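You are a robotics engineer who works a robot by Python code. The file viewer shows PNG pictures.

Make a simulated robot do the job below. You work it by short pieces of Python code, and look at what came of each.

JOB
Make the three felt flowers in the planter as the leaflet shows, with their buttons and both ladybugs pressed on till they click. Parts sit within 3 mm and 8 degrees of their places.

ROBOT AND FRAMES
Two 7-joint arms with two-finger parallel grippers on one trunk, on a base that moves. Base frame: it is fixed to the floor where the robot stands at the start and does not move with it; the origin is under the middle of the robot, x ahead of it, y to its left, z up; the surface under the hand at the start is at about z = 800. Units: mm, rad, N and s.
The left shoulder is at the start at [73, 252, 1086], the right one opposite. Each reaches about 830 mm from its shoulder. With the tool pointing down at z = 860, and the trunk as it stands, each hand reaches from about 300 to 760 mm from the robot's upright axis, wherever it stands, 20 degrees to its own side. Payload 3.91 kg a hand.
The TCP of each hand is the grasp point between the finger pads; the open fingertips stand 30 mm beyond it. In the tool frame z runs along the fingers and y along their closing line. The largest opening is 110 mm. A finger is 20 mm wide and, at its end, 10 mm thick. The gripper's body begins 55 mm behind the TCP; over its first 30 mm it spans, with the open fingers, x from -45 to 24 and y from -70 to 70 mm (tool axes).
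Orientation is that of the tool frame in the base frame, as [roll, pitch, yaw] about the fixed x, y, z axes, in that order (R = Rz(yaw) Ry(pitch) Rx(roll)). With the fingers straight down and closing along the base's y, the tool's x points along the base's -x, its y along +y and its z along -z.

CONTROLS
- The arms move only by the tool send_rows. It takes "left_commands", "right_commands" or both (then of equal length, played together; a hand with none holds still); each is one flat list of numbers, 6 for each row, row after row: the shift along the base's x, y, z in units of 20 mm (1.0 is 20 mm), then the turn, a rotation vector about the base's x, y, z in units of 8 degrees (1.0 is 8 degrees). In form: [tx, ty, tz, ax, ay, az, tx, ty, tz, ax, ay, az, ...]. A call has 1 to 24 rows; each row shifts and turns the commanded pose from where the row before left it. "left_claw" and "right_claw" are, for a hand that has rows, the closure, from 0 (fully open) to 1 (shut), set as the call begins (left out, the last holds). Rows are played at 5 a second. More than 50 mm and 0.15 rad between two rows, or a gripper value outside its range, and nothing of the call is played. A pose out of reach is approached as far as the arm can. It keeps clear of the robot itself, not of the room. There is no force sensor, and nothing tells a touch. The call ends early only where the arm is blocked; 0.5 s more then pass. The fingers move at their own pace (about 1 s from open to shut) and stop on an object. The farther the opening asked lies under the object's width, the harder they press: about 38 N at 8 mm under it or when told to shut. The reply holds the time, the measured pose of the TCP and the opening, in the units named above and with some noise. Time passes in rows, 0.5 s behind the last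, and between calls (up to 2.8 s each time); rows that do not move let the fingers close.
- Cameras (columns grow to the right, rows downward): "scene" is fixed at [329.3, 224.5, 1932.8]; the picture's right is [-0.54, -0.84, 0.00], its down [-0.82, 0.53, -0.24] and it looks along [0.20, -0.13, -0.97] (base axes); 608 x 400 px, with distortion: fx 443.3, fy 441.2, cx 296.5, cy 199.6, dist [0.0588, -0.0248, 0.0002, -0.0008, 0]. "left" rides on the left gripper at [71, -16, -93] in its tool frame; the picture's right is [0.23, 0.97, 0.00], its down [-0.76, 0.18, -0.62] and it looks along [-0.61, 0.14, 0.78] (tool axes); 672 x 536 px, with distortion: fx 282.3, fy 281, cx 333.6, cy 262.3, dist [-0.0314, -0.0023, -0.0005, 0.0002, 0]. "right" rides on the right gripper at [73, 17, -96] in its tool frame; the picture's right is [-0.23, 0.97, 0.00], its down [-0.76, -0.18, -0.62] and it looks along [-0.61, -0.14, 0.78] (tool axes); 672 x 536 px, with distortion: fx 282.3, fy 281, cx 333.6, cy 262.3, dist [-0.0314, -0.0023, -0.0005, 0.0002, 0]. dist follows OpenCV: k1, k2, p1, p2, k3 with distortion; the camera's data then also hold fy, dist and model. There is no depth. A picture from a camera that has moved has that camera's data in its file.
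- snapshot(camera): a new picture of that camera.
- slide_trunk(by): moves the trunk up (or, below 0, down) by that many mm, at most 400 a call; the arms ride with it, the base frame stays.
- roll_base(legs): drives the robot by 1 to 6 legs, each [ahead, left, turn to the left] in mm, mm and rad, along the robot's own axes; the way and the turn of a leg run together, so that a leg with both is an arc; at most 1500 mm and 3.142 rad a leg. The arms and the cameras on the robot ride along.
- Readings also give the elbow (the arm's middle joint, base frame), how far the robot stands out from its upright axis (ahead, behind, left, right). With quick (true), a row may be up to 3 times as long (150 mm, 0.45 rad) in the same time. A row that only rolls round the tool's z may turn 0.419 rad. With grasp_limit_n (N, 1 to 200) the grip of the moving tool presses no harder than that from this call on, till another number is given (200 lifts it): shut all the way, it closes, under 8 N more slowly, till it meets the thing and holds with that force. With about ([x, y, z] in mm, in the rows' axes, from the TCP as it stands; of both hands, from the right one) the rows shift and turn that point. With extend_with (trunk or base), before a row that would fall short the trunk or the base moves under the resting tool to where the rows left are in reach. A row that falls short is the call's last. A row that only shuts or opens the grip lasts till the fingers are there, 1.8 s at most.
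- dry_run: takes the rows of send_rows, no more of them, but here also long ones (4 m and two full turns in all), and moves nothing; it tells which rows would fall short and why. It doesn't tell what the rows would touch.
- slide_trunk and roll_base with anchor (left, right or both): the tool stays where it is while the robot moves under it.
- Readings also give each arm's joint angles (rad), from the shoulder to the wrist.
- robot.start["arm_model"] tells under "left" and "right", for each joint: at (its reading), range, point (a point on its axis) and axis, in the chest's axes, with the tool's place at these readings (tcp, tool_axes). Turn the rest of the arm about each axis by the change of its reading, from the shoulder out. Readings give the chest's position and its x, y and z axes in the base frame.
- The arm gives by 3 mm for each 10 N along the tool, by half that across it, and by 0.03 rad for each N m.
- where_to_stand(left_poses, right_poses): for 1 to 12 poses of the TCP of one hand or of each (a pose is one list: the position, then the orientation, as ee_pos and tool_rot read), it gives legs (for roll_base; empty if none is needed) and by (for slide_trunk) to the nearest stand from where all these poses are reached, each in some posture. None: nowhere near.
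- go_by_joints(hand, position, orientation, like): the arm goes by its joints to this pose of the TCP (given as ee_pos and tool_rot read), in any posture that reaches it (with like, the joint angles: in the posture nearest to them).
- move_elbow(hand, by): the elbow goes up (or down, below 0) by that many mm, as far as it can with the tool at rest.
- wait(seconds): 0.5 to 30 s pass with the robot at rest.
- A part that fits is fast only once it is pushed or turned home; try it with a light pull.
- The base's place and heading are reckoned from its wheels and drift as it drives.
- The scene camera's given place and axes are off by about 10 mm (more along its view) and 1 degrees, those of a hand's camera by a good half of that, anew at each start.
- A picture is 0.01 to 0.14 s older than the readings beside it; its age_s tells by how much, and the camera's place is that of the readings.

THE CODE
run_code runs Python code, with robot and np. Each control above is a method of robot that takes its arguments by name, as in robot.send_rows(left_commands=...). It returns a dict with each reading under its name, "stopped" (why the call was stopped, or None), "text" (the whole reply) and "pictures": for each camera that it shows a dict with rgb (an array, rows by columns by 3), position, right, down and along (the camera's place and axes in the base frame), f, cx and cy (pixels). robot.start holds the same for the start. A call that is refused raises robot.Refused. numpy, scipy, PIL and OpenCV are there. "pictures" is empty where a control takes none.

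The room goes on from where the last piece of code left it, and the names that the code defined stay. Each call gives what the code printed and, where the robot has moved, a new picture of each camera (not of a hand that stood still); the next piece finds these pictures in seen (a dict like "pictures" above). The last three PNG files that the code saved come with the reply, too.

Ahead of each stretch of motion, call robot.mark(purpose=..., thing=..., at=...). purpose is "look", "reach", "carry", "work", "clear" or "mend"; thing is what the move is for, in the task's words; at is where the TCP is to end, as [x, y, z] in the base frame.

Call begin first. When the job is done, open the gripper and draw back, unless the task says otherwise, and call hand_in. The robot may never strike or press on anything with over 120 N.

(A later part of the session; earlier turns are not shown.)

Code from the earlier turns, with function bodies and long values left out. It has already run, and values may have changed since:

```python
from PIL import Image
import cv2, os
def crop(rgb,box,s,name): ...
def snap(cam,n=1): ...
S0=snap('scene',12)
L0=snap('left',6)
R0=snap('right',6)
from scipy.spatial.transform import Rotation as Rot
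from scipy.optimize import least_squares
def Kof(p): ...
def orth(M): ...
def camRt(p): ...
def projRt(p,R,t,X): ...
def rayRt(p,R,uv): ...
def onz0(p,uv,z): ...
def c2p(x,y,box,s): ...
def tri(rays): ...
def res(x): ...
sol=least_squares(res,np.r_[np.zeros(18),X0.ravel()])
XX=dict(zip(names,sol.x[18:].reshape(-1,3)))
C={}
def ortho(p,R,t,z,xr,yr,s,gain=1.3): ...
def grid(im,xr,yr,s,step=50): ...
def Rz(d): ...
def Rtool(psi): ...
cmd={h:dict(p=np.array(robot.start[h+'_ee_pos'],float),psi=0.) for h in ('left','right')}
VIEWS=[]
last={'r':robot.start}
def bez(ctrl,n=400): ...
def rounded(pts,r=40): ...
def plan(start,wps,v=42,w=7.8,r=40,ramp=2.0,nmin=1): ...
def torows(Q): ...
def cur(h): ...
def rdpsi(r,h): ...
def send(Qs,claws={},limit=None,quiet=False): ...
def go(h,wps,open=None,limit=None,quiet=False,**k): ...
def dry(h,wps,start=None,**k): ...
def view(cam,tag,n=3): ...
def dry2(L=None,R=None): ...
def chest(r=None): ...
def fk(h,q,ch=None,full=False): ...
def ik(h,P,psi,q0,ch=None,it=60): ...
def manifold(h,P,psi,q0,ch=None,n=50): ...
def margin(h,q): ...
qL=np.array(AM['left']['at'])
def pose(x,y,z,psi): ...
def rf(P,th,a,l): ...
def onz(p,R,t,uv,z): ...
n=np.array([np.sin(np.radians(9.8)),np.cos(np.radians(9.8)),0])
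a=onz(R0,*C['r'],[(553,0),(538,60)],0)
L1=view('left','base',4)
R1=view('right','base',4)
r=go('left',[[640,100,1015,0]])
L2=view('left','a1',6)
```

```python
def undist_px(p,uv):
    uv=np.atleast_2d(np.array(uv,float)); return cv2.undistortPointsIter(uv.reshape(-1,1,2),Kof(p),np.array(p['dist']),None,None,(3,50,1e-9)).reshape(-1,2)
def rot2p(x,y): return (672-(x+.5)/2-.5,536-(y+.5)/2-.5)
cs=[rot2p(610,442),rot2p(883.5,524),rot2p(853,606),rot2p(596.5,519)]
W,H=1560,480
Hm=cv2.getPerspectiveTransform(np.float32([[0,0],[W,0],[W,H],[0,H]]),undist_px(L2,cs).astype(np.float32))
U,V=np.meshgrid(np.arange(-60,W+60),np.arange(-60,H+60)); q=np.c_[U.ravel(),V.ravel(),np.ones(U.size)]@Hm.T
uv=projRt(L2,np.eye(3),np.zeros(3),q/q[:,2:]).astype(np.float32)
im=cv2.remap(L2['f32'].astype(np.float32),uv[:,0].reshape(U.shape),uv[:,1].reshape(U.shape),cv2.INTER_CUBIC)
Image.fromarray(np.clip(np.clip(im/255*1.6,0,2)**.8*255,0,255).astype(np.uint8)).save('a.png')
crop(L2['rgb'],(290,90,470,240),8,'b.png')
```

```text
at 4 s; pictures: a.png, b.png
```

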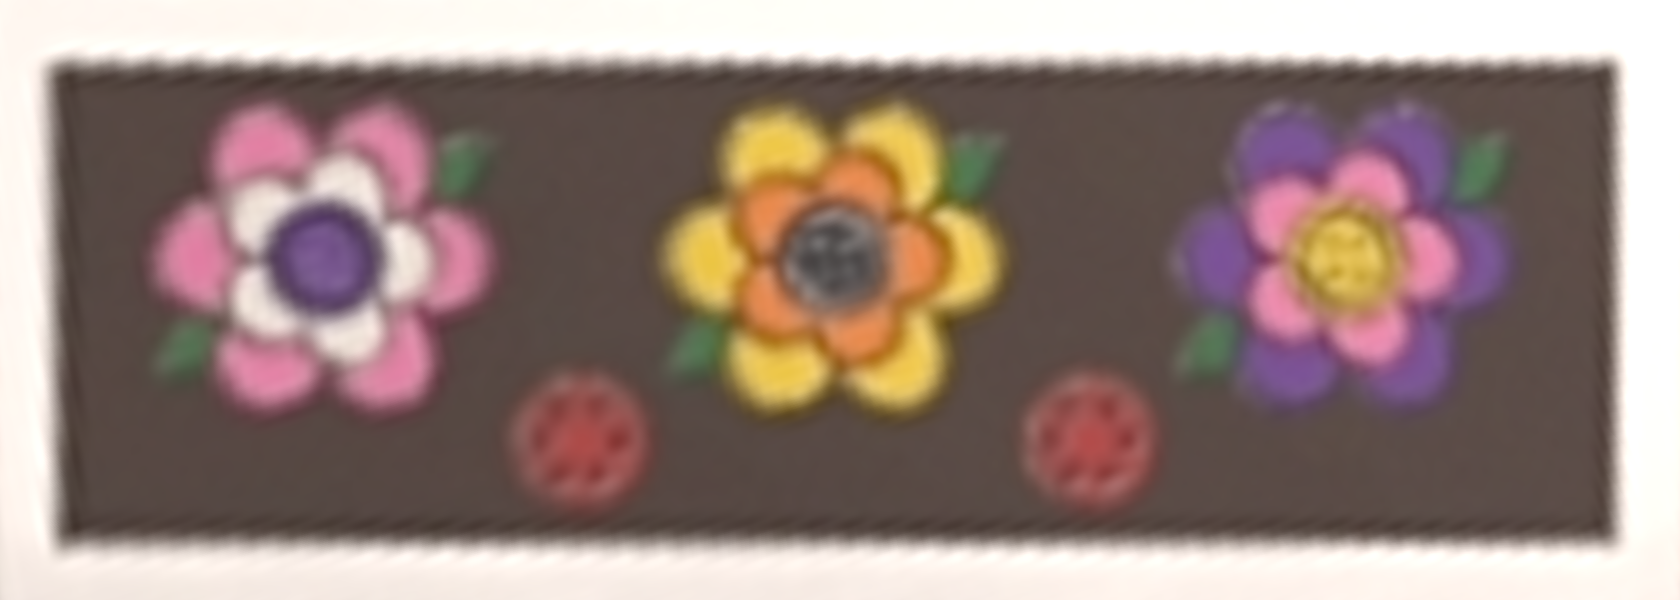

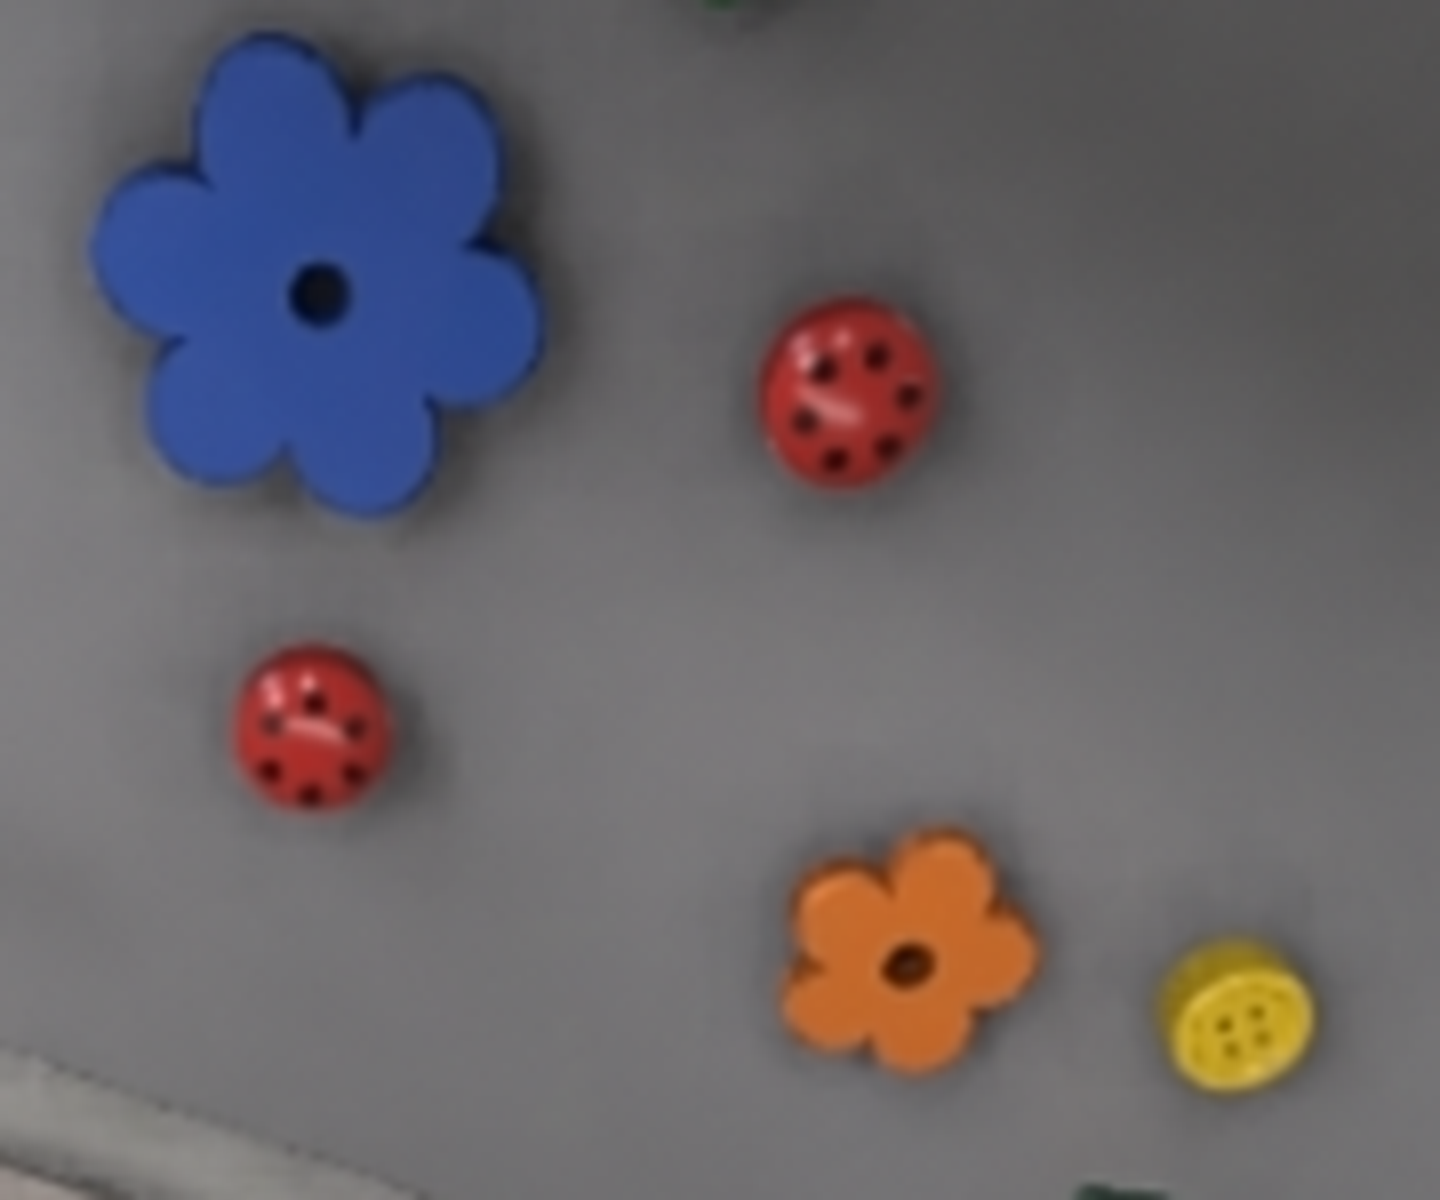

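```python
MOUNT0={}
for h,p in (('left',L0),('right',R0)):
    R,t=camRt(p); Rt=Rot.from_euler('xyz',robot.start[h+'_tool_rot']).as_matrix()
    MOUNT0[h]=(Rt.T@R, np.array([71.,-16,-93]) if h=='left' else np.array([73.,17,-96])); print(MOUNT0[h][0].T.round(4))
def zoom(p,box,s,pts=None,gain=1.0,gam=1.0,ticks=10):
    f=p['f32'] if 'f32' in p else p['rgb'].astype(float)
    x0,y0,x1,y1=[int(round(b)) for b in box]
    Mx=np.array([[s,0,(-x0+.5)*s-.5],[0,s,(-y0+.5)*s-.5]],float)
    im=cv2.warpAffine(f.astype(np.float32),Mx,((x1-x0)*s,(y1-y0)*s),flags=cv2.INTER_CUBIC)
    im=np.ascontiguousarray(np.clip(np.clip(im*gain/255,0,None)**gam*255,0,255).astype(np.uint8))
    if ticks:
        for x in range(-(-x0//ticks)*ticks,x1,ticks):
            u=int((x-x0+.5)*s); cv2.line(im,(u,0),(u,6),(255,255,0),1); cv2.putText(im,str(x),(u-12,18),0,.38,(255,255,0))
        for y in range(-(-y0//ticks)*ticks,y1,ticks):
            v=int((y-y0+.5)*s); cv2.line(im,(0,v),(6,v),(255,255,0),1); cv2.putText(im,str(y),(8,v+4),0,.38,(255,255,0))
    for item in (pts or []):
        uv,col=item[0],item[1]; q=(np.atleast_2d(uv)-[x0,y0]+.5)*s-.5
        if len(item)>2: cv2.polylines(im,[np.round(q*16).astype(np.int32)],False,col,1,cv2.LINE_AA,4)
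        else:
            for a in q: cv2.circle(im,(int(a[0]*16),int(a[1]*16)),24,col,-1,cv2.LINE_AA,4)
    return im
def save(ims,name,cols=2):
    h=max(i.shape[0] for i in ims); w=max(i.shape[1] for i in ims); rows=-(-len(ims)//cols)
    out=np.zeros((rows*h,min(cols,len(ims))*w,3),np.uint8)
    for k,i in enumerate(ims): out[k//cols*h:k//cols*h+i.shape[0],k%cols*w:k%cols*w+i.shape[1]]=i
    Image.fromarray(out).save(name)
def fingerlines(w,sg): return np.array([[10,sg*w/2,-20],[10,sg*w/2,30],[-10,sg*w/2,30],[-10,sg*w/2,-20],[-10,sg*w/2,30],[10,sg*w/2,30],[10,sg*(w/2+10),30]])
ims=[]
for h,p,boxes in (('left',L2,[(150,180,250,280),(395,225,495,325)]),('right',R1,[(150,210,250,310),(425,155,525,255)])):
    for b,sg in zip(boxes,(-1,1)):
        ims.append(zoom(p,b,7,[(projRt(p,*MOUNT0[h],fingerlines(110,sg)),(255,0,0),1)],1.6,.8))
save(ims,'a.png')
```

```text
[[ 0.23  0.97 -0.  ]
 [-0.76  0.18 -0.62]
 [-0.61  0.14  0.78]]
[[-0.23  0.97  0.  ]
 [-0.76 -0.18 -0.62]
 [-0.61 -0.14  0.78]]
at 4 s; pictures: a.png
```

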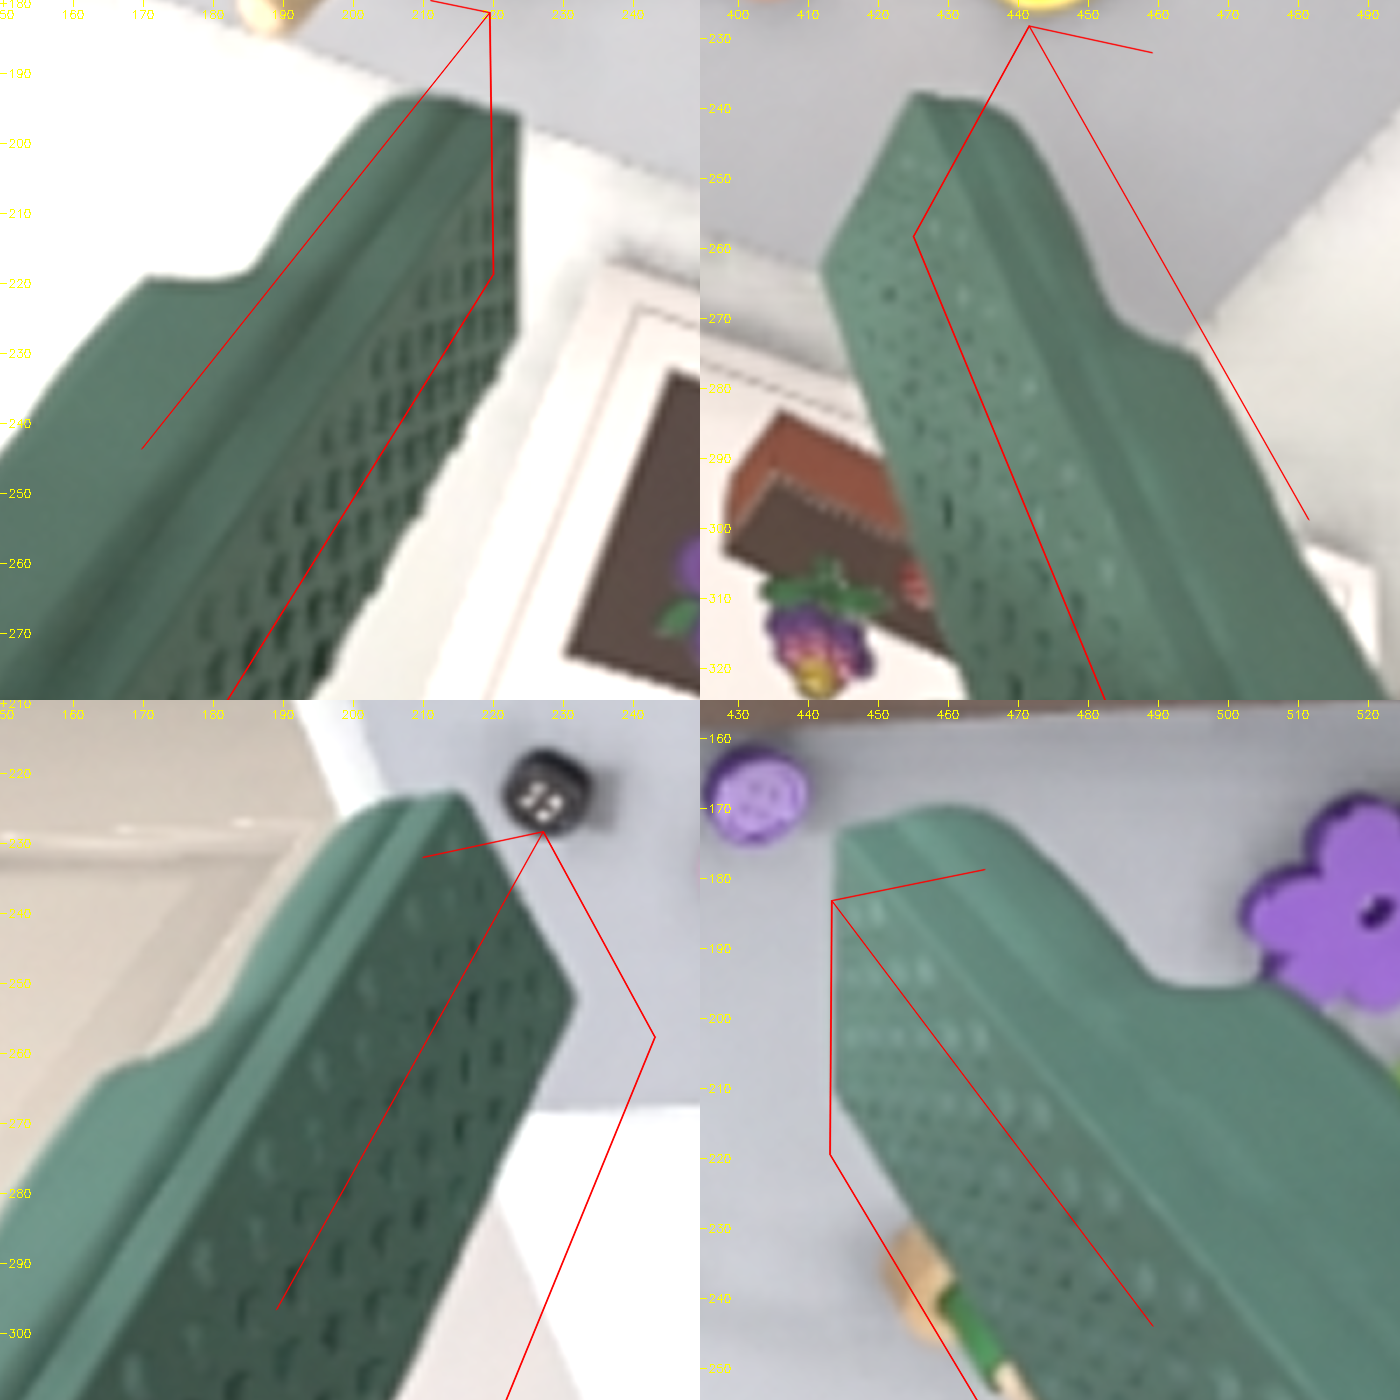

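```python
from scipy import ndimage as ndi
def blob(p,uv,rad,search=None,mode='diff'):
    f=p['f32']; uv=np.array(uv,float); search=search or rad*1.5
    Rr=int(np.ceil(search+2.2*rad+3)); c=np.round(uv).astype(int)
    if c[0]<rad+2 or c[1]<rad+2 or c[0]>f.shape[1]-rad-3 or c[1]>f.shape[0]-rad-3: return None
    pad=cv2.copyMakeBorder(f.astype(np.float32),Rr,Rr,Rr,Rr,cv2.BORDER_REPLICATE); a=pad[c[1]:c[1]+2*Rr+1,c[0]:c[0]+2*Rr+1]
    g=a.max(2) if mode!='bright' else -a.min(2)
    Y,X=np.mgrid[-Rr:Rr+1,-Rr:Rr+1]
    dog=ndi.gaussian_filter(g,rad*1.1)-ndi.gaussian_filter(g,rad*.55); dog[X**2+Y**2>search**2]=-1e9
    iy,ix=np.unravel_index(dog.argmax(),dog.shape); cx,cy=ix-Rr,iy-Rr
    for it in range(3):
        d=np.hypot(X-cx,Y-cy); ring=(d>rad*1.25+.8)&(d<rad*1.6+1.5); bg=np.median(g[ring]); fg=np.percentile(g[d<max(rad*.8,1.1)],60 if rad>3 else 20)
        if bg-fg<4: return None
        w=np.clip(((bg-g)/(bg-fg)-.25)/.5,0,1)*(d<rad*1.3+1)
        if w.sum()<=0: return None
        cx,cy=(w*X).sum()/w.sum(),(w*Y).sum()/w.sum()
    return np.array([c[0]+cx,c[1]+cy]),np.sqrt(w.sum()/np.pi),bg-fg
GRIP={'left':dict(tips=[(223.8,196.0),(223.8,227.5),(425.0,237.6),(411.6,263.3)],scr=[(145,331),(236,344),(431,370),(499,379)]),
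      'right':dict(tips=[(215.3,222.7),(232.0,252.4),(444.0,172.8),(443.8,211.0)],scr=[(87,386),(172,376),(435,342),(563,322)])}
ims=[]
for h,p in (('left',L2),('right',R1)):
    for s in GRIP[h]['scr']: ims.append(zoom(p,(s[0]-22,s[1]-22,s[0]+22,s[1]+22),9,[(s,(255,0,0))],4,.8))
save(ims,'a.png',4)
save([zoom(L1,(10,30,480,320),3,ticks=20)],'b.png'); save([zoom(R1,(180,60,672,290),3,ticks=20)],'c.png')
```

```text
at 4 s; pictures: a.png, b.png, c.png
```

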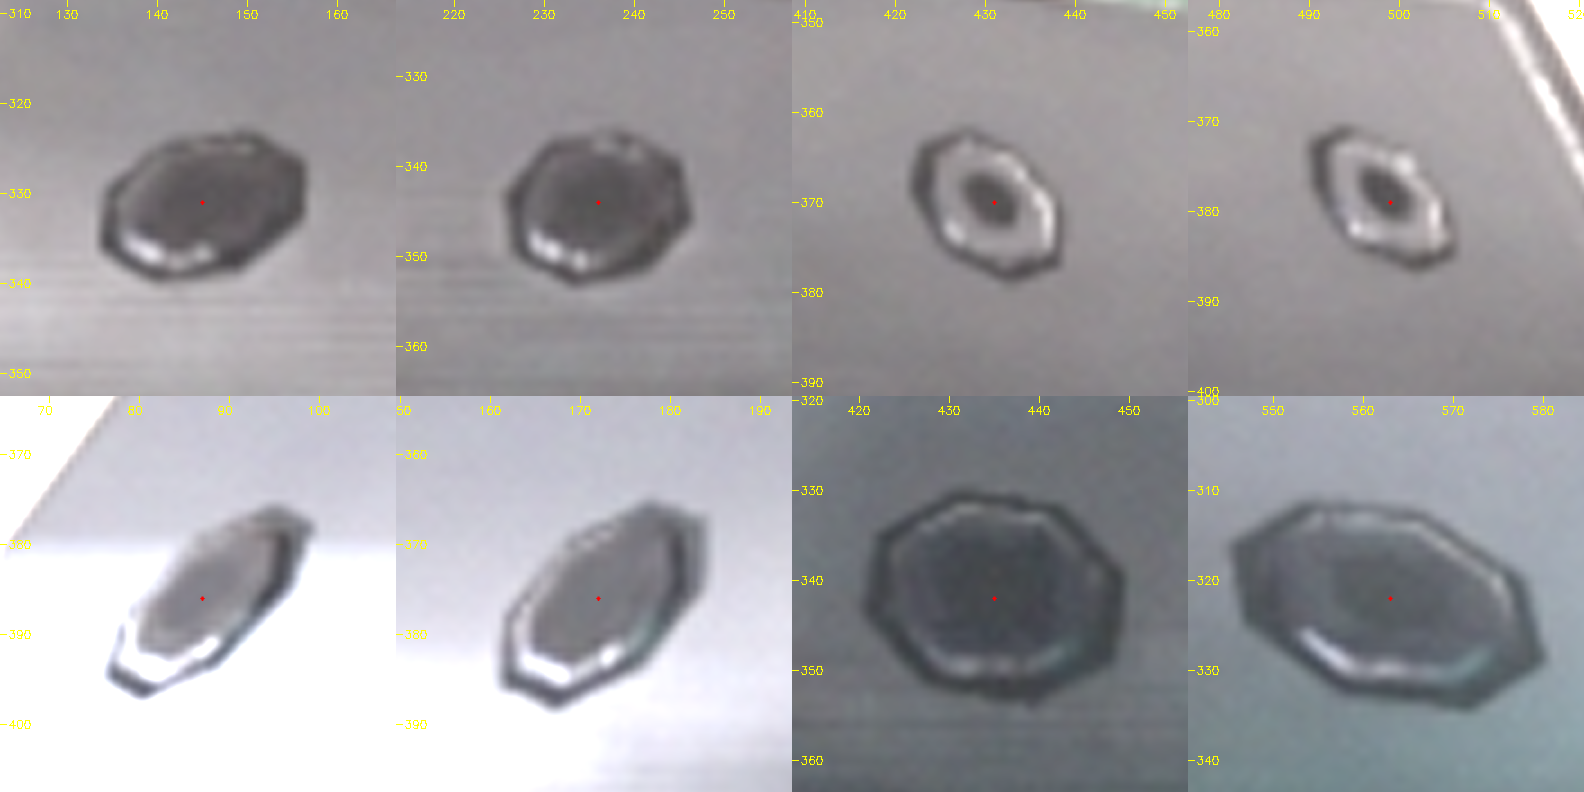

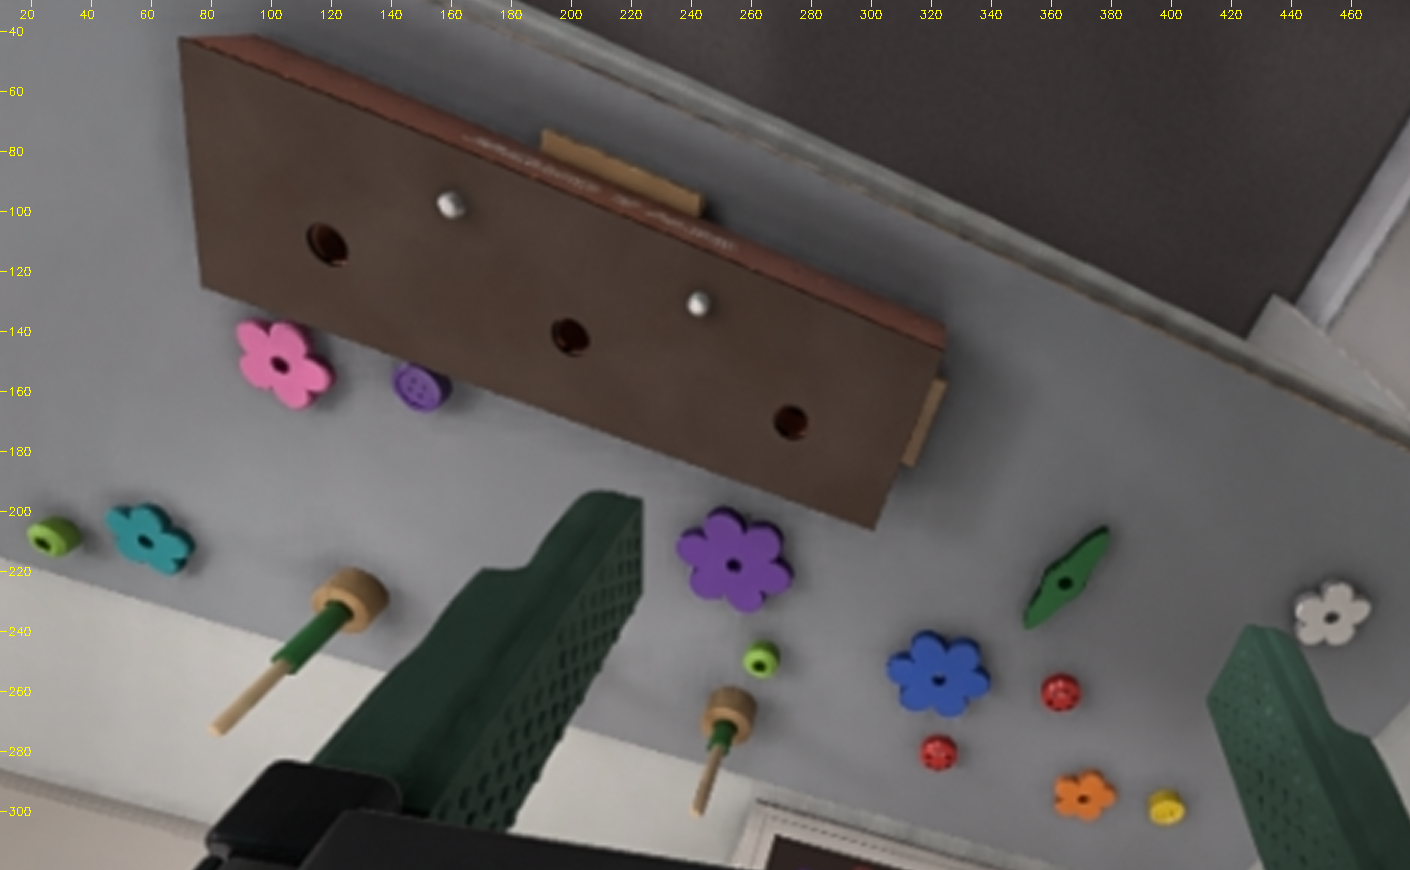

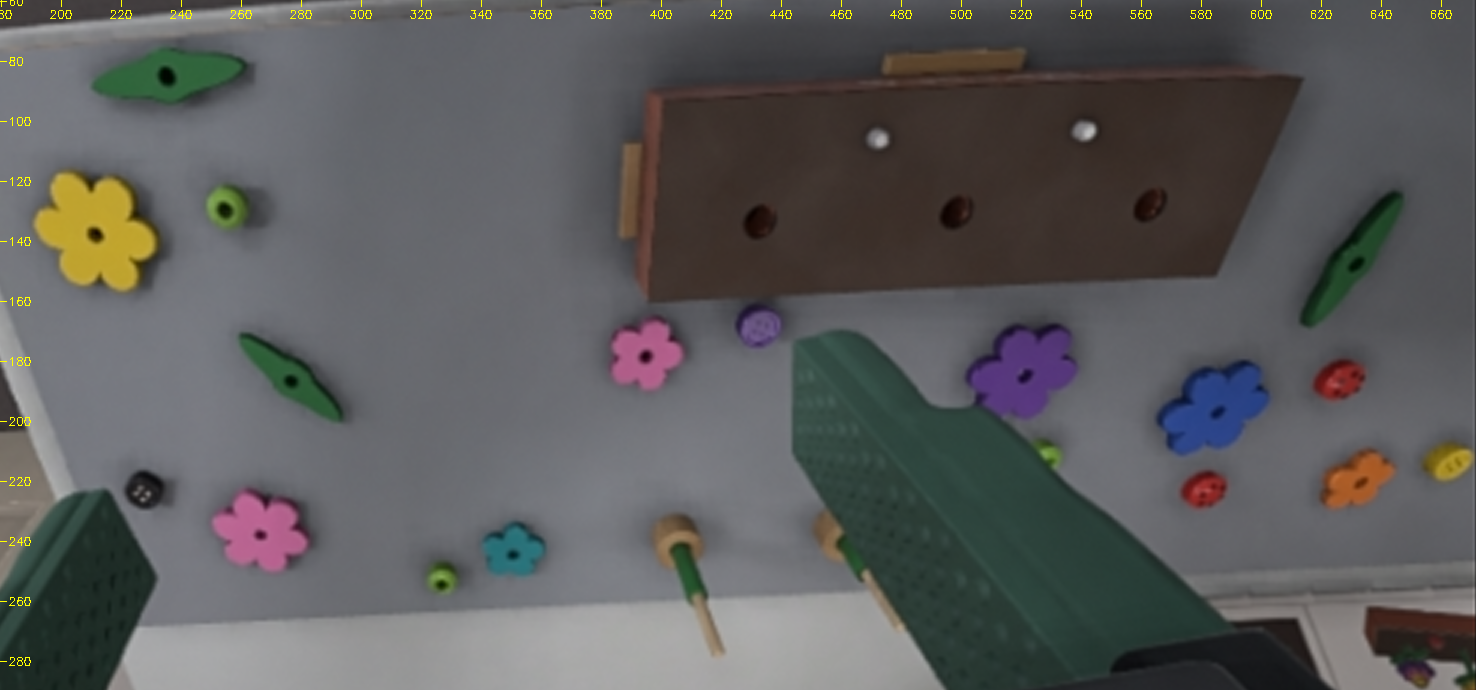

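```python
GRIP['left']['scr']=[(145.1,331.4),(236.0,344.6),(430.2,370.3),(498.2,378.6)]
GRIP['right']['scr']=[(87.8,386.4),(172.5,376.8),(435.1,341.7),(562.7,322.8)]
LM={k:XX[k].copy() for k in ('holeR','holeM','holeL','pinkS','teal','leafL','blue','orange','white','leafR1','leafR2','beadR1','beadL')}
LM.update(purple=np.array([580,-21,810.]),pink=np.array([583,-463,810.]),yellow=np.array([400,-478,810.]),beadR2=np.array([404,-413,816.]))
for k in ('beadR1','beadL'): LM[k][2]=816
RAD={k:(6.5 if k.startswith('hole') else 4.0) for k in LM}
ACTIVE=set(LM)
L0['cmd']=np.array([407.2,143.8,1081.5,0]);R0['cmd']=np.array([375,-214.6,1153.6,0])
L1['cmd']=np.array([428.3,63.9,1081.6,0]);R1['cmd']=np.array([395.8,-294.4,1153.6,0]);L2['cmd']=np.array([640,100,1015,0.])
def view(cam,tag,n=3):
    p=snap(cam,n); p['tag']=tag; p['cam']=cam; p['read']={k:v for k,v in last['r'].items() if k!='pictures'}; p['obs']={}
    if cam!='scene': p['cmd']=cur(cam); p['d']=np.zeros(6)
    VIEWS.append(p); return p
for p in VIEWS: p['d']=np.zeros(6)
CAL=dict(left=np.zeros(6),right=np.zeros(6),scene=sol.x[:6].copy(),g=np.array([9.3,22,-60,20,38.]),off={'left':np.zeros(6),'right':np.zeros(6)},odo=np.zeros(3))
def mount(h,cal=None):
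    d=(cal or CAL)[h]; R,t=MOUNT0[h]; return Rot.from_rotvec(d[:3]).as_matrix()@orth(R),t+d[3:]
def toolpose(p,d=None):
    d=p['d'] if d is None else d
    return Rot.from_rotvec(d[:3]).as_matrix()@Rtool(p['cmd'][3]),p['cmd'][:3]+d[3:]
def campose(p,cal=None,d=None):
    cal=cal or CAL
    if p['cam']=='scene':
        R,t=camRt(p); d=cal['scene']; return Rot.from_rotvec(d[:3]).as_matrix()@R,t+d[3:]
    Rt,tt=toolpose(p,d); Rm,tm=mount(p['cam'],cal); R,t=Rt@Rm,tt+Rt@tm
    if p['tag']=='start':
        o=cal['odo']; Ro=Rz(np.degrees(o[2])); R,t=Ro@R,Ro@t+[o[0],o[1],0]
    return R,t
def gripres(h,cal):
    a,sx,sz,y1,y2=cal['g']; pts=np.array([[a,-55,30],[-a,-55,30],[a,55,30],[-a,55,30],[sx,-y2,sz],[sx,-y1,sz],[sx,y1,sz],[sx,y2,sz]])
    return (projRt(L0,*mount(h,cal),pts)-np.array(GRIP[h]['tips']+GRIP[h]['scr'])).ravel()
def f(x):
    cal=dict(CAL,left=x[:6],right=x[6:12],g=x[12:17]); sg=np.r_[[np.radians(.5)]*3,[5]*3]
    return np.r_[gripres('left',cal)/.4,gripres('right',cal)/.4,x[:6]/sg,x[6:12]/sg]
s=least_squares(f,np.r_[np.zeros(12),CAL['g']]); print(s.x[:12].reshape(2,6)*[57.3,57.3,57.3,1,1,1],s.x[12:],s.fun)
CAL.update(left=s.x[:6],right=s.x[6:12],g=s.x[12:17])
def detect(p,search=None,names=None,show=False):
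    R,t=campose(p); out={}
    for k in (names or ACTIVE):
        X=LM[k]; c=(X-t)@R
        if c[2]<20 or np.hypot(c[0],c[1])/c[2]>1.6: continue
        uv=projRt(p,R,t,X)[0]; rad=RAD[k]*p['f']/c[2]*np.sqrt(abs((X-t)[2])/c[2])
        if not(3<uv[0]<p['rgb'].shape[1]-3 and 3<uv[1]<p['rgb'].shape[0]-3): continue
        if p['cam']!='scene' and uv[1]>290: 
            if uv[1]>(300+(uv[0]-130)*.135 if p['cam']=='left' else 345-(uv[0]-90)*.13): continue
        b=blob(p,uv,rad,search=search or max(3,rad))
        if b is not None and .65<b[1]/rad<1.35 and b[2]>9: out[k]=b[0]
    return out
def draw(p,s=2,box=None):
    R,t=campose(p); box=box or (0,0,p['rgb'].shape[1],min(400,p['rgb'].shape[0]) if p['cam']=='scene' else 340)
    pts=[(uv,(255,0,0)) for uv in p['obs'].values()]
    return zoom(p,box,s,pts,ticks=50)
for p in VIEWS:
    p['obs']=detect(p,search=5)
    R,t=campose(p); print(p['cam'],p['tag'],{k:tuple((uv-projRt(p,R,t,LM[k])[0]).round(1).tolist()) for k,uv in p['obs'].items()})
```

```text
[[-0.13  0.02 -0.25 11.7   0.16 -9.18]
 [-0.41  0.09 -0.11 -7.76  0.1   4.86]] [  9.56  22.22 -62.37  25.01  45.56] [ 0.16 -0.06  0.18 -0.2   0.39  0.23  0.03  0.26 -0.33  0.23 -0.02  0.11  0.51 -0.04 -0.51 -0.48 -0.18 -0.89  0.45  0.44  0.37  0.81 -0.01 -0.58 -0.14  0.38
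  0.14 -0.17 -0.13  0.31 -0.11 -0.38 -0.26  0.03 -0.5   2.34  0.03 -1.84 -0.83  0.18 -0.22 -1.55  0.02  0.97]
left start {'leafL': (3.2, -0.1), 'pinkS': (2.5, -0.0), 'orange': (3.2, 0.3), 'holeM': (2.1, -0.6), 'holeL': (2.2, -0.4), 'beadL': (0.4, -0.6), 'teal': (3.1, 0.3), 'blue': (2.9, 0.1), 'white': (4.0, -0.3), 'holeR': (2.2, -0.0)}
right start {'leafL': (4.4, -1.6), 'yellow': (2.0, -1.0), 'pinkS': (2.2, -1.1), 'orange': (4.3, -1.0), 'holeM': (2.3, -1.6), 'leafR1': (1.7, -0.6), 'holeL': (3.2, -1.2), 'leafR2': (1.6, -1.1), 'beadR2': (3.6, -1.7), 'teal': (2.0, -0.6), 'beadR1': (1.7, 0.5), 'blue': (1.5, 1.0), 'white': (7.3, -2.4), 'holeR': (1.8, -1.2)}
scene start {'leafL': (-0.1, -0.1), 'yellow': (-3.4, -3.9), 'pinkS': (-0.0, -0.1), 'orange': (0.1, 0.1), 'holeM': (-0.0, 0.2), 'leafR1': (0.0, -0.2), 'holeL': (0.0, 0.0), 'leafR2': (0.0, -0.1), 'beadL': (-0.3, 0.4), 'purple': (-0.1, -0.2), 'pink': (0.0, -0.3), 'teal': (-0.1, -0.1), 'beadR1': (0.2, -0.5), 'blue': (0.0, -0.0), 'white': (0.2, 0.0), 'holeR': (-0.5, 0.3)}
left base {'leafL': (3.4, -0.7), 'pinkS': (1.8, -0.9), 'orange': (2.9, -0.0), 'holeM': (1.8, -1.9), 'holeL': (2.0, -1.3), 'beadL': (3.2, 0.1), 'purple': (2.1, -0.2), 'teal': (2.2, -0.4), 'beadR1': (0.7, 0.8), 'blue': (3.0, -0.3), 'white': (4.4, -0.8), 'holeR': (1.4, -1.3)}
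right base {'leafL': (4.4, -2.3), 'yellow': (1.7, -1.9), 'pinkS': (2.1, -1.9), 'orange': (4.7, -1.7), 'holeM': (2.2, -2.3), 'leafR1': (1.5, -1.3), 'holeL': (3.4, -2.2), 'leafR2': (1.5, -2.5), 'beadL': (4.3, 0.6), 'purple': (3.5, -1.4), 'pink': (1.6, -0.6), 'beadR2': (3.7, -2.9), 'teal': (1.7, -1.1), 'beadR1': (1.2, 0.2), 'blue': (4.1, -2.0), 'holeR': (1.7, -2.2)}
scene base {'leafL': (-4.3, -2.3), 'yellow': (-0.3, 0.2), 'pinkS': (0.0, -0.1), 'orange': (0.1, 0.2), 'holeM': (-0.9, -3.3), 'leafR1': (0.0, -0.2), 'holeL': (2.6, 1.8), 'beadL': (-0.3, 0.4), 'purple': (0.0, -0.2), 'pink': (0.0, -0.4), 'teal': (-0.1, -0.1), 'beadR1': (0.2, -0.5), 'blue': (0.0, 0.0), 'white': (0.2, 0.0), 'holeR': (-0.5, 0.2)}
left a1 {'leafL': (5.8, -3.3), 'orange': (5.4, -1.2), 'beadL': (4.7, -1.9), 'purple': (3.2, -2.7), 'blue': (4.7, -2.6)}
at 4 s; pictures: none, as the robot has not moved
```

```python
FELT=['pinkS','teal','leafL','blue','orange','white','leafR1','leafR2','purple','pink','yellow']
BEADS=['beadL','beadR1','beadR2']; HOLES=['holeL','holeM','holeR']
def BA(iters=6,verbose=True,views=None):
    V=[p for p in (views or VIEWS) if p['obs']]; HV=[p for p in V if p['cam']!='scene']
    names=[k for k in LM if any(k in p['obs'] for p in V)]; li={k:i for i,k in enumerate(names)}
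    G=38; nv=len(HV); L0i=G+6*nv
    x=np.r_[CAL['left'],CAL['right'],CAL['scene'],CAL['g'],CAL['odo'],CAL['off']['left'],CAL['off']['right'],np.ravel([p['d'] for p in HV]),np.ravel([LM[k] for k in names])]
    def unpack(x): return dict(left=x[:6],right=x[6:12],scene=x[12:18],g=x[18:23],odo=x[23:26],off={'left':x[26:32],'right':x[32:38]})
    sg=np.r_[[np.radians(.45)]*3,[6]*3]
    def glob(x):
        cal=unpack(x); X=x[L0i:].reshape(-1,3); out=[gripres('left',cal)/.3,gripres('right',cal)/.3,x[:6]/sg,x[6:12]/sg,x[12:18]/sg/1.8,cal['odo']/[3,3,.004],x[26:38]/np.tile([.003]*3+[1.5]*3,2)]
        for grp in (FELT,BEADS,HOLES):
            z=np.array([X[li[k],2] for k in grp if k in li]); out.append((z-z.mean())/.3)
        out.append((X-np.array([LM[k] for k in names])).ravel()/50)
        return np.concatenate(out)
    def vres(x,p,vi):
        cal=unpack(x); X=x[L0i:].reshape(-1,3); d=x[G+6*vi:G+6*vi+6] if vi is not None else None
        R,t=campose(p,cal,d); ks=list(p['obs']); e=(projRt(p,R,t,X[[li[k] for k in ks]])-np.array([p['obs'][k] for k in ks]))/.25
        if vi is None: return e.ravel()
        h=p['cam']; Rt,tt=toolpose(p,d); rd=p['read']
        Rr=Rot.from_euler('xyz',rd[h+'_tool_rot']).as_matrix()
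        return np.r_[e.ravel(),(d-cal['off'][h])/np.r_[[.003]*3,[.6]*3]*p.get('wc',1),(tt-rd[h+'_ee_pos'])/.9,Rot.from_matrix(Rt@Rr.T).as_rotvec()/.002]
    eps=np.full(len(x),1e-5)
    for it in range(iters):
        H=np.zeros((len(x),len(x))); g=np.zeros(len(x)); cost=0
        def acc(fn,idx,nobs=0):
            nonlocal cost
            r0=fn(x); J=np.empty((len(r0),len(idx)))
            for j,i in enumerate(idx):
                xx=x.copy(); xx[i]+=eps[i]; J[:,j]=(fn(xx)-r0)/eps[i]
            w=np.ones(len(r0))
            if nobs:
                e=np.hypot(r0[0:2*nobs:2],r0[1:2*nobs:2]); c=max(2.0,12/(1+2*it)) if iters>3 else 2.0; w[:2*nobs]=np.repeat(1/(1+(e/c)**2),2)
            H[np.ix_(idx,idx)]+=J.T@(J*w[:,None]); g[idx]+=J.T@(w*r0); cost+=(w*r0*r0).sum()
        acc(glob,list(range(G))+list(range(L0i,len(x))))
        for p in V:
            vi=next((i for i,q in enumerate(HV) if q is p),None)
            idx=list(range(12,18)) if vi is None else (list(range(0,6))+list(range(26,32)) if p['cam']=='left' else list(range(6,12))+list(range(32,38)))+list(range(G+6*vi,G+6*vi+6))+([23,24,25] if p['tag']=='start' else [])
            idx+=[L0i+3*li[k]+j for k in p['obs'] for j in range(3)]
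            acc(lambda xx:vres(xx,p,vi),idx,len(p['obs']))
        x=x-np.linalg.solve(H+1e-9*np.eye(len(x)),g)
    CAL.update(unpack(x)); cov=np.linalg.inv(H); sd=np.sqrt(np.diag(cov))
    for i,p in enumerate(HV): p['d']=x[G+6*i:G+6*i+6].copy()
    for k in names: LM[k]=x[L0i+3*li[k]:L0i+3*li[k]+3].copy()
    if verbose:
        u=np.array([57.3]*3+[1]*3); print('cost',round(cost,1),'nobs',sum(len(p['obs']) for p in V))
        for i,h in enumerate(('left','right','scene')): print(h,CAL[h]*u,'+-',sd[6*i:6*i+6]*u)
        print('g',CAL['g'],'odo',CAL['odo'],'off',CAL['off']['left']*u,CAL['off']['right']*u)
        if verbose>1:
            for k in names: print(k,LM[k],sd[L0i+3*li[k]:L0i+3*li[k]+3])
    return cost
def report(p,thr=.6):
    R,t=campose(p); e={k:uv-projRt(p,R,t,LM[k])[0] for k,uv in p['obs'].items()}
    print(p['cam'],p['tag'],len(e),'med',np.round(np.median([np.linalg.norm(v) for v in e.values()]),2) if e else None,'d',p.get('d',np.zeros(6))*([57.3]*3+[1]*3),{k:v.round(1).tolist() for k,v in e.items() if np.linalg.norm(v)>thr})
BA(8,False)
def redetect(p,search=2.5,thr=1.5):
    p['obs']=detect(p,search=search); R,t=campose(p)
    p['obs']={k:uv for k,uv in p['obs'].items() if np.linalg.norm(uv-projRt(p,R,t,LM[k])[0])<thr}
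for p in VIEWS: redetect(p)
BA(6,2)
for p in VIEWS: report(p)
```

```text
cost 54.9 nobs 81
left [-0.1  -0.04 -0.24 11.84  0.22 -9.11] +- [0.05 0.13 0.06 0.31 0.17 0.23]
right [-0.42  0.02 -0.12 -7.6   0.06  4.93] +- [0.04 0.13 0.05 0.28 0.15 0.2 ]
scene [ 0.03 -0.38 -0.12  5.23 -4.46 10.02] +- [0.17 0.23 0.08 4.4  3.33 2.6 ]
g [  9.57  22.38 -62.4   24.97  45.5 ] odo [-1.35  0.06 -0.  ] off [-0.05 -0.01 -0.07  0.34  0.31  0.63] [ 0.   -0.01  0.01  0.51 -0.03 -0.07]
holeR [ 455.89 -167.52  844.37] [0.7  0.55 0.88]
holeM [470.59 -80.77 844.23] [0.69 0.51 0.88]
holeL [485.39   6.39 844.49] [0.7  0.52 0.88]
pinkS [ 521.62 -218.68  812.9 ] [0.82 0.63 0.99]
teal [ 631.31 -311.04  812.85] [1.07 0.8  1.03]
leafL [550.12 146.33 812.92] [0.8  0.68 1.  ]
blue [624.71  96.89 813.26] [0.92 0.64 1.02]
orange [696.17 204.17 812.88] [1.12 0.87 1.05]
white [537.45 288.65 812.97] [0.84 0.99 1.01]
leafR1 [ 492.19 -405.79  812.95] [0.91 0.96 1.03]
leafR2 [ 344.88 -410.45  813.  ] [0.83 0.96 1.03]
beadR1 [ 638.61 -358.22  820.28] [1.11 0.92 1.17]
beadL [632.84   0.84 820.28] [0.92 0.58 1.18]
purple [577.58 -17.5  813.19] [0.84 0.55 1.  ]
pink [ 581.69 -458.24  813.  ] [1.11 1.12 1.03]
yellow [ 398.45 -472.61  813.01] [0.87 1.11 1.04]
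beadR2 [ 401.73 -404.74  820.28] [0.8  0.96 1.21]
left start 9 med 0.1 d [-0.08 -0.05 -0.07  0.36  0.17  0.52] {}
right start 12 med 0.06 d [-0.01 -0.03  0.02  0.62 -0.24 -0.02] {}
scene start 15 med 0.15 d [0. 0. 0. 0. 0. 0.] {}
left base 12 med 0.11 d [-0.05 -0.02 -0.08  0.18  0.47  0.46] {}
right base 15 med 0.12 d [ 0.01  0.   -0.    0.48  0.18 -0.13] {}
scene base 12 med 0.13 d [0. 0. 0. 0. 0. 0.] {}
left a1 6 med 0.09 d [-0.08  0.04 -0.13  0.53  0.36  1.  ] {}
at 4 s; pictures: none, as the robot has not moved
```

```python
from scipy.spatial import ConvexHull
from skimage import measure
```

```text
Traceback (most recent call last):
  File "code18", line 3, in <module>
    from skimage import measure
ModuleNotFoundError: No module named 'skimage'
at 4 s; pictures: none, as the robot has not moved
```

```python
def pj(p,X): return projRt(p,*campose(p),np.array(X,float))
def bp(p,uv,z): return onz(p,*campose(p),uv,z)
def circ(c,r,z,n=60):
    a=np.linspace(0,2*np.pi,n+1); return np.c_[c[0]+r*np.cos(a),c[1]+r*np.sin(a),np.full(n+1,z)]
def look(p,X,half=20,s=8,pts=None,gain=1.3,gam=.85):
    uv=pj(p,X)[0]; return zoom(p,(uv[0]-half,uv[1]-half,uv[0]+half,uv[1]+half),s,pts,gain,gam)
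print(bp(L2,[(329,181.3),(396.3,139.3),(444.5,217.5)],810))
ims=[]
for X in ([682,109,810],[621,166,810],[694,258,810],LM['beadL'],LM['orange']):
    ims.append(look(L2,X,16,10))
for X in ([682,109,810],[621,166,810],[694,258,810],LM['beadR1'],LM['orange']):
    ims.append(look(R1,X,16,10))
for X in ([447,-31,848],[432,-118,848],LM['holeR'],LM['beadR1'],LM['teal']):
    ims.append(look(L1,X,16,10))
for X in ([447,-31,848],[432,-118,848],LM['holeL'],LM['leafL'],LM['blue']):
    ims.append(look(R1,X,16,10))
save(ims,'a.png',5)
```

```text
[[682.43 109.46 810.  ]
 [621.44 167.45 810.  ]
 [694.98 259.68 810.  ]]
at 4 s; pictures: a.png
```

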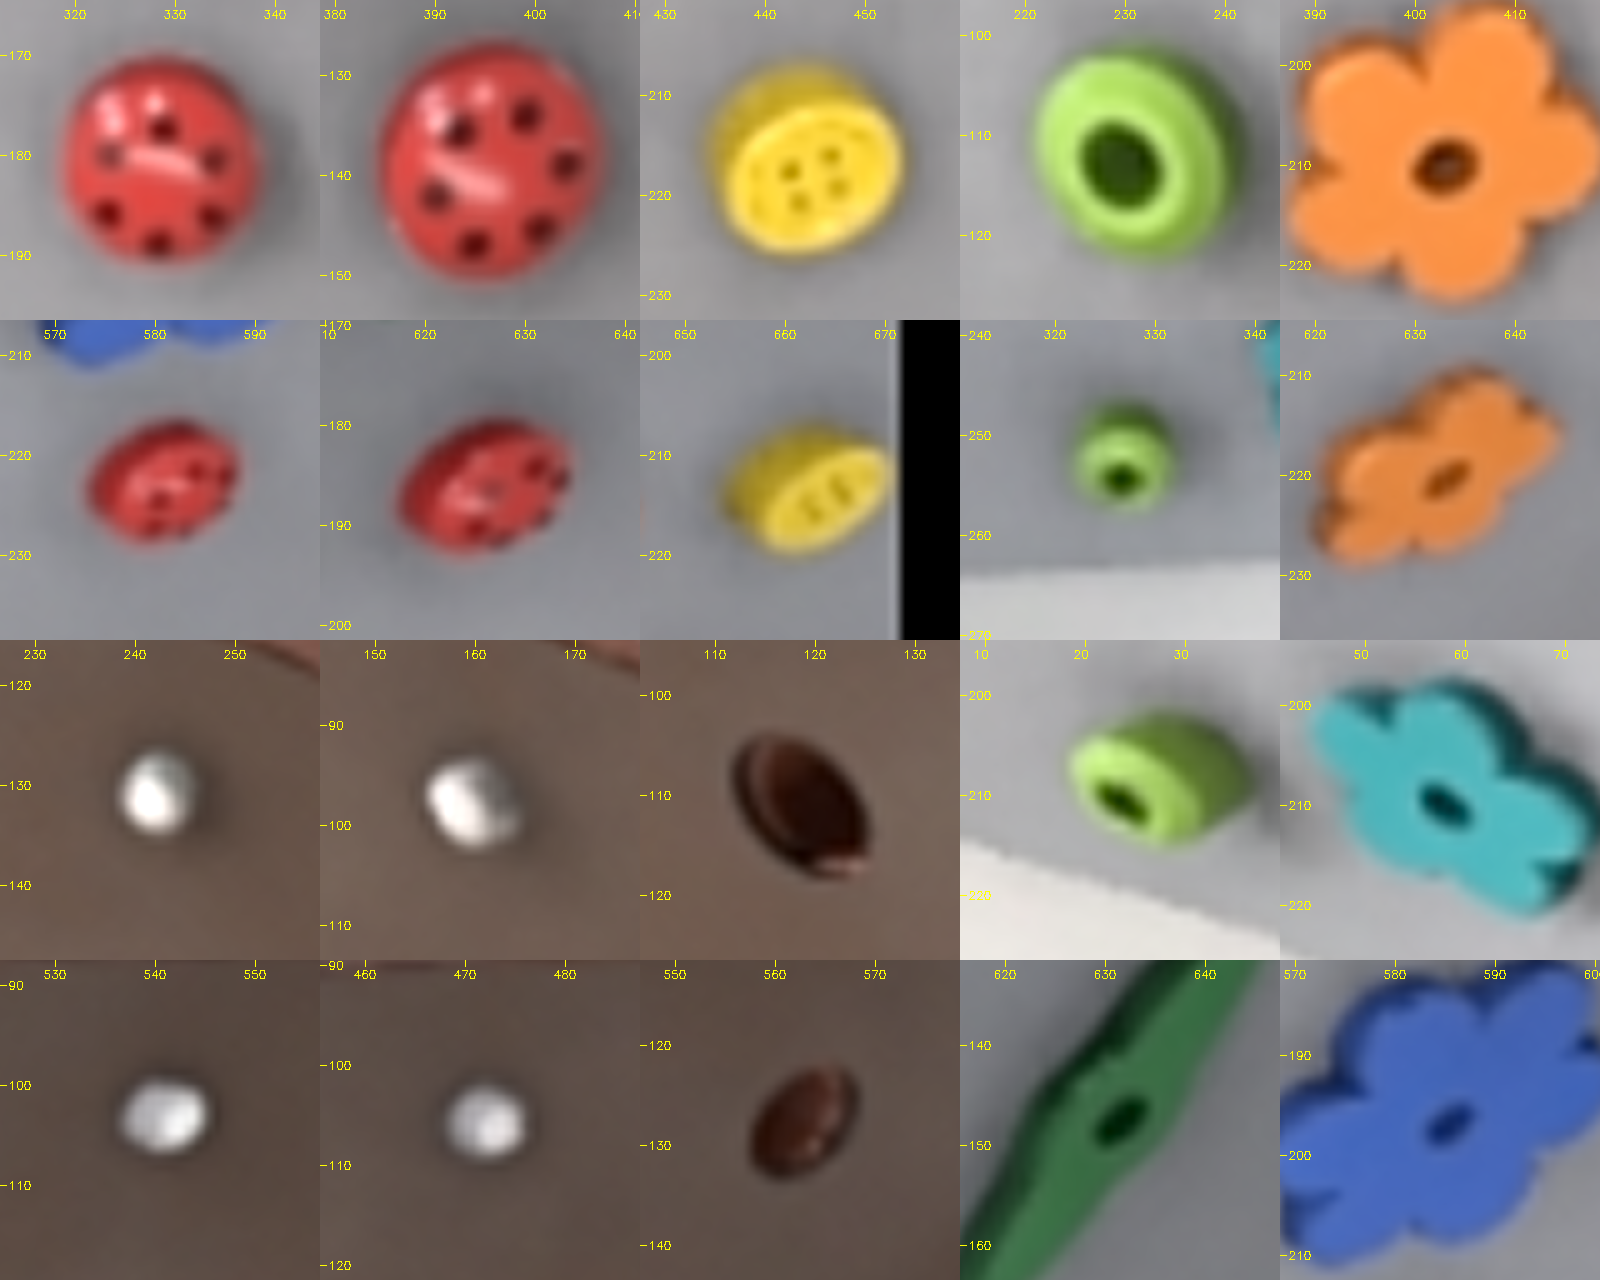

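```python
def feat(f,kind):
    R,G,B=f[...,0],f[...,1],f[...,2]
    return dict(red=R-G,yellow=(R+G)/2-B,green=G-B,purple=B-G,bright=G,dark=-(R+G+B)/3,wood=R-B,pink=R-G,orange=R-B,leaf=G-(R+B)/2)[kind]
def edges(p,uv,rmin,rmax,kind,n=72,d=1.8):
    F=feat(p['f32'],kind); out=[]; rr=np.arange(max(rmin-3,0),rmax+3,.1)
    for a in np.linspace(0,2*np.pi,n,endpoint=False):
        u=uv[0]+rr*np.cos(a); v=uv[1]+rr*np.sin(a); s=ndi.map_coordinates(F,[v,u],order=1,mode='nearest')
        g=-np.gradient(ndi.gaussian_filter1d(s,5)); g[(rr<rmin)|(rr>rmax)]=0
        pk=[i for i in range(1,len(g)-1) if g[i]>=g[i-1] and g[i]>g[i+1] and g[i]>.5*g.max()]
        if not pk: continue
        i=pk[-1]; k=int(d*10); lo,hi=max(i-k,0),min(i+k,len(s)-1); mid=(s[lo]+s[hi])/2
        j=lo+np.argmax(s[lo:hi+1]<mid); out.append((u[j],v[j]))
    return np.array(out)
ANG=np.linspace(0,2*np.pi,36,endpoint=False); DIRS=np.c_[np.cos(ANG),np.sin(ANG)]
def revpts(c,prof): return np.vstack([circ(c,r,z,48) for r,z in prof])
def hullof(uv):
    h=ConvexHull(uv); v=uv[h.vertices]; return np.vstack([v,v[:1]]),h.equations
def sdist(E,uv):
    eq=ConvexHull(uv).equations; return (E@eq[:,:2].T+eq[:,2]).max(1)
def fitrev(items,model,x0,prior=None):
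    def f(x):
        out=[sdist(E,pj(p,model(x))) for p,E in items]
        if prior is not None: out.append((x-x0)/prior*.3)
        return np.concatenate(out)
    s=least_squares(f,np.array(x0,float),loss='soft_l1',f_scale=.3,diff_step=None,x_scale=1); return s.x,np.median(np.abs(s.fun))
def ed(p,X,r,kind,lo=.55,hi=1.6):
    R,t=campose(p); k=p['f']/((np.array(X)-t)@R)[2]; return p,edges(p,pj(p,X)[0],r*k*lo,r*k*hi,kind)
def bugprof(r,z0,z1,z2): return [(r,z0)]+[(max(r*np.cos(a),.01),z1+(z2-z1)*np.sin(a)) for a in np.linspace(0,np.pi/2,8)]
for nm,X in (('bug2',[682,109,810]),('bug1',[621,166,810])):
    it=[ed(p,X,11.5,'red') for p in ([L0,L1,L2,R1,S0])]
    x,e=fitrev(it,lambda x:revpts(x,bugprof(*x[2:])),[X[0],X[1],11.5,805,811,817]); print(nm,x,e)
it=[ed(p,[694,258,810],11.5,'yellow') for p in ([L0,L1,L2,R0,S0])]
print('yel',fitrev(it,lambda x:revpts(x,[(x[2],x[3]),(x[2],x[4])]),[694,258,11,805,816]))
it=[ed(p,LM['beadR1']-[0,0,7],10,'green') for p in ([L1,R0,R1,S0])]
print('bead',fitrev(it,lambda x:revpts(x,[(x[2]-x[5],x[3]),(x[2],x[3]+x[5]),(x[2],x[4]-x[5]),(x[2]-x[5],x[4])]),[638,-358,9,805,820,2]))
for nm,X in (('studL',[447,-31,848]),('studR',[432,-118,848])):
    it=[ed(p,X,4.5,'bright') for p in ([L0,L1,R0,R1,S0])]
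    print(nm,fitrev(it,lambda x:revpts(x,[(x[2],x[3]),(x[2],x[4]-x[5]),(x[2]-x[5],x[4])]),[X[0],X[1],4,844.4,850,1]))
```

```text
bug2 [682.56 108.68  10.79 806.08 811.55 812.86] 0.1989158563705189
bug1 [621.44 166.31  10.76 806.   811.96 813.41] 0.1925035109869384
yel (array([694.16, 258.17,   9.85, 804.86, 814.81]), np.float64(0.14748977019671416))
bead (array([ 639.13, -358.89,    8.27,  803.07,  822.65,    5.  ]), np.float64(0.1903965288987024))
studL (array([446.16, -31.71,   3.11, 845.93, 852.45,   1.41]), np.float64(0.17972311707600497))
studR (array([ 431.53, -118.57,    3.43,  846.48,  854.14,    3.86]), np.float64(0.2629128168528325))
at 4 s; pictures: none, as the robot has not moved
```

```python
def wrap(a,m): return (a+m/2)%m-m/2
UANG=np.degrees(np.arctan2(*(LM['holeR']-LM['holeL'])[[1,0]])); print('u',UANG)
def dots(p,pts,z,rad,n):
    uv=np.array([blob(p,q,rad,1.5)[0] for q in pts]); X=bp(p,uv,z); c=X.mean(0); a=np.arctan2(X[:,1]-c[1],X[:,0]-c[0])
    return c,np.degrees(np.angle(np.exp(1j*n*a).sum()))/n,np.linalg.norm(X-c,axis=1)
print(dots(L2,[(328.9,177.4),(333.9,180.6),(333.7,186.3),(328.4,188.9),(323.4,185.9),(323.6,180)],813.5,1.4,6))
print(dots(L2,[(392.6,135.6),(399,134),(403.2,139),(400.6,145.5),(394,147),(390.1,142.1)],813.5,1.5,6))
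def W2C(h,X): return np.array(X,float)-CAL['off'][h][3:]
robot.mark(purpose='reach',thing='ladybug',at=[682.5,108.7,836.5])
r=go('left',[[682,108.4,930,0],[682,108.4,868,0]],open=46,r=50)
L3=view('left','bug2',4); L3['obs']=detect(L3,4); BA(3); report(L3)
save([draw(L3)],'a.png')
```

```text
u -99.62737273905732
(array([683.61, 109.57, 813.5 ]), np.float64(10.52921036597706), array([7.07, 6.97, 8.09, 7.07, 7.41, 7.3 ]))
(array([622.06, 167.63, 813.5 ]), np.float64(-2.248429297297982), array([7.02, 6.91, 7.08, 7.62, 7.06, 6.92]))
t=5.5 left cmd [682.  108.4 868.    0. ] read [685.9 108.3 867.6] [-0.03  0.06 -0.15] grip 46.3 q [ 2.11  0.36 -1.68  0.97  1.63 -1.48  0.61]
cost 71.8 nobs 84
left [-0.1  -0.07 -0.25 11.94  0.23 -9.06] +- [0.05 0.1  0.06 0.26 0.16 0.2 ]
right [-0.42 -0.03 -0.13 -7.5   0.05  4.97] +- [0.04 0.11 0.05 0.24 0.15 0.18]
scene [ 0.   -0.41 -0.12  5.35 -4.46  8.46] +- [0.17 0.22 0.08 4.31 3.31 2.31]
g [  9.57  22.46 -62.39  24.97  45.5 ] odo [-1.24  0.1  -0.  ] off [-0.06  0.01 -0.08  1.    0.07  0.44] [ 0.01 -0.01  0.01  0.73  0.25 -0.14]
left bug2 3 med 0.13 d [-0.06  0.03 -0.11  2.12 -0.31 -0.37] {}
at 6 s; pictures: scene, left, a.png
```

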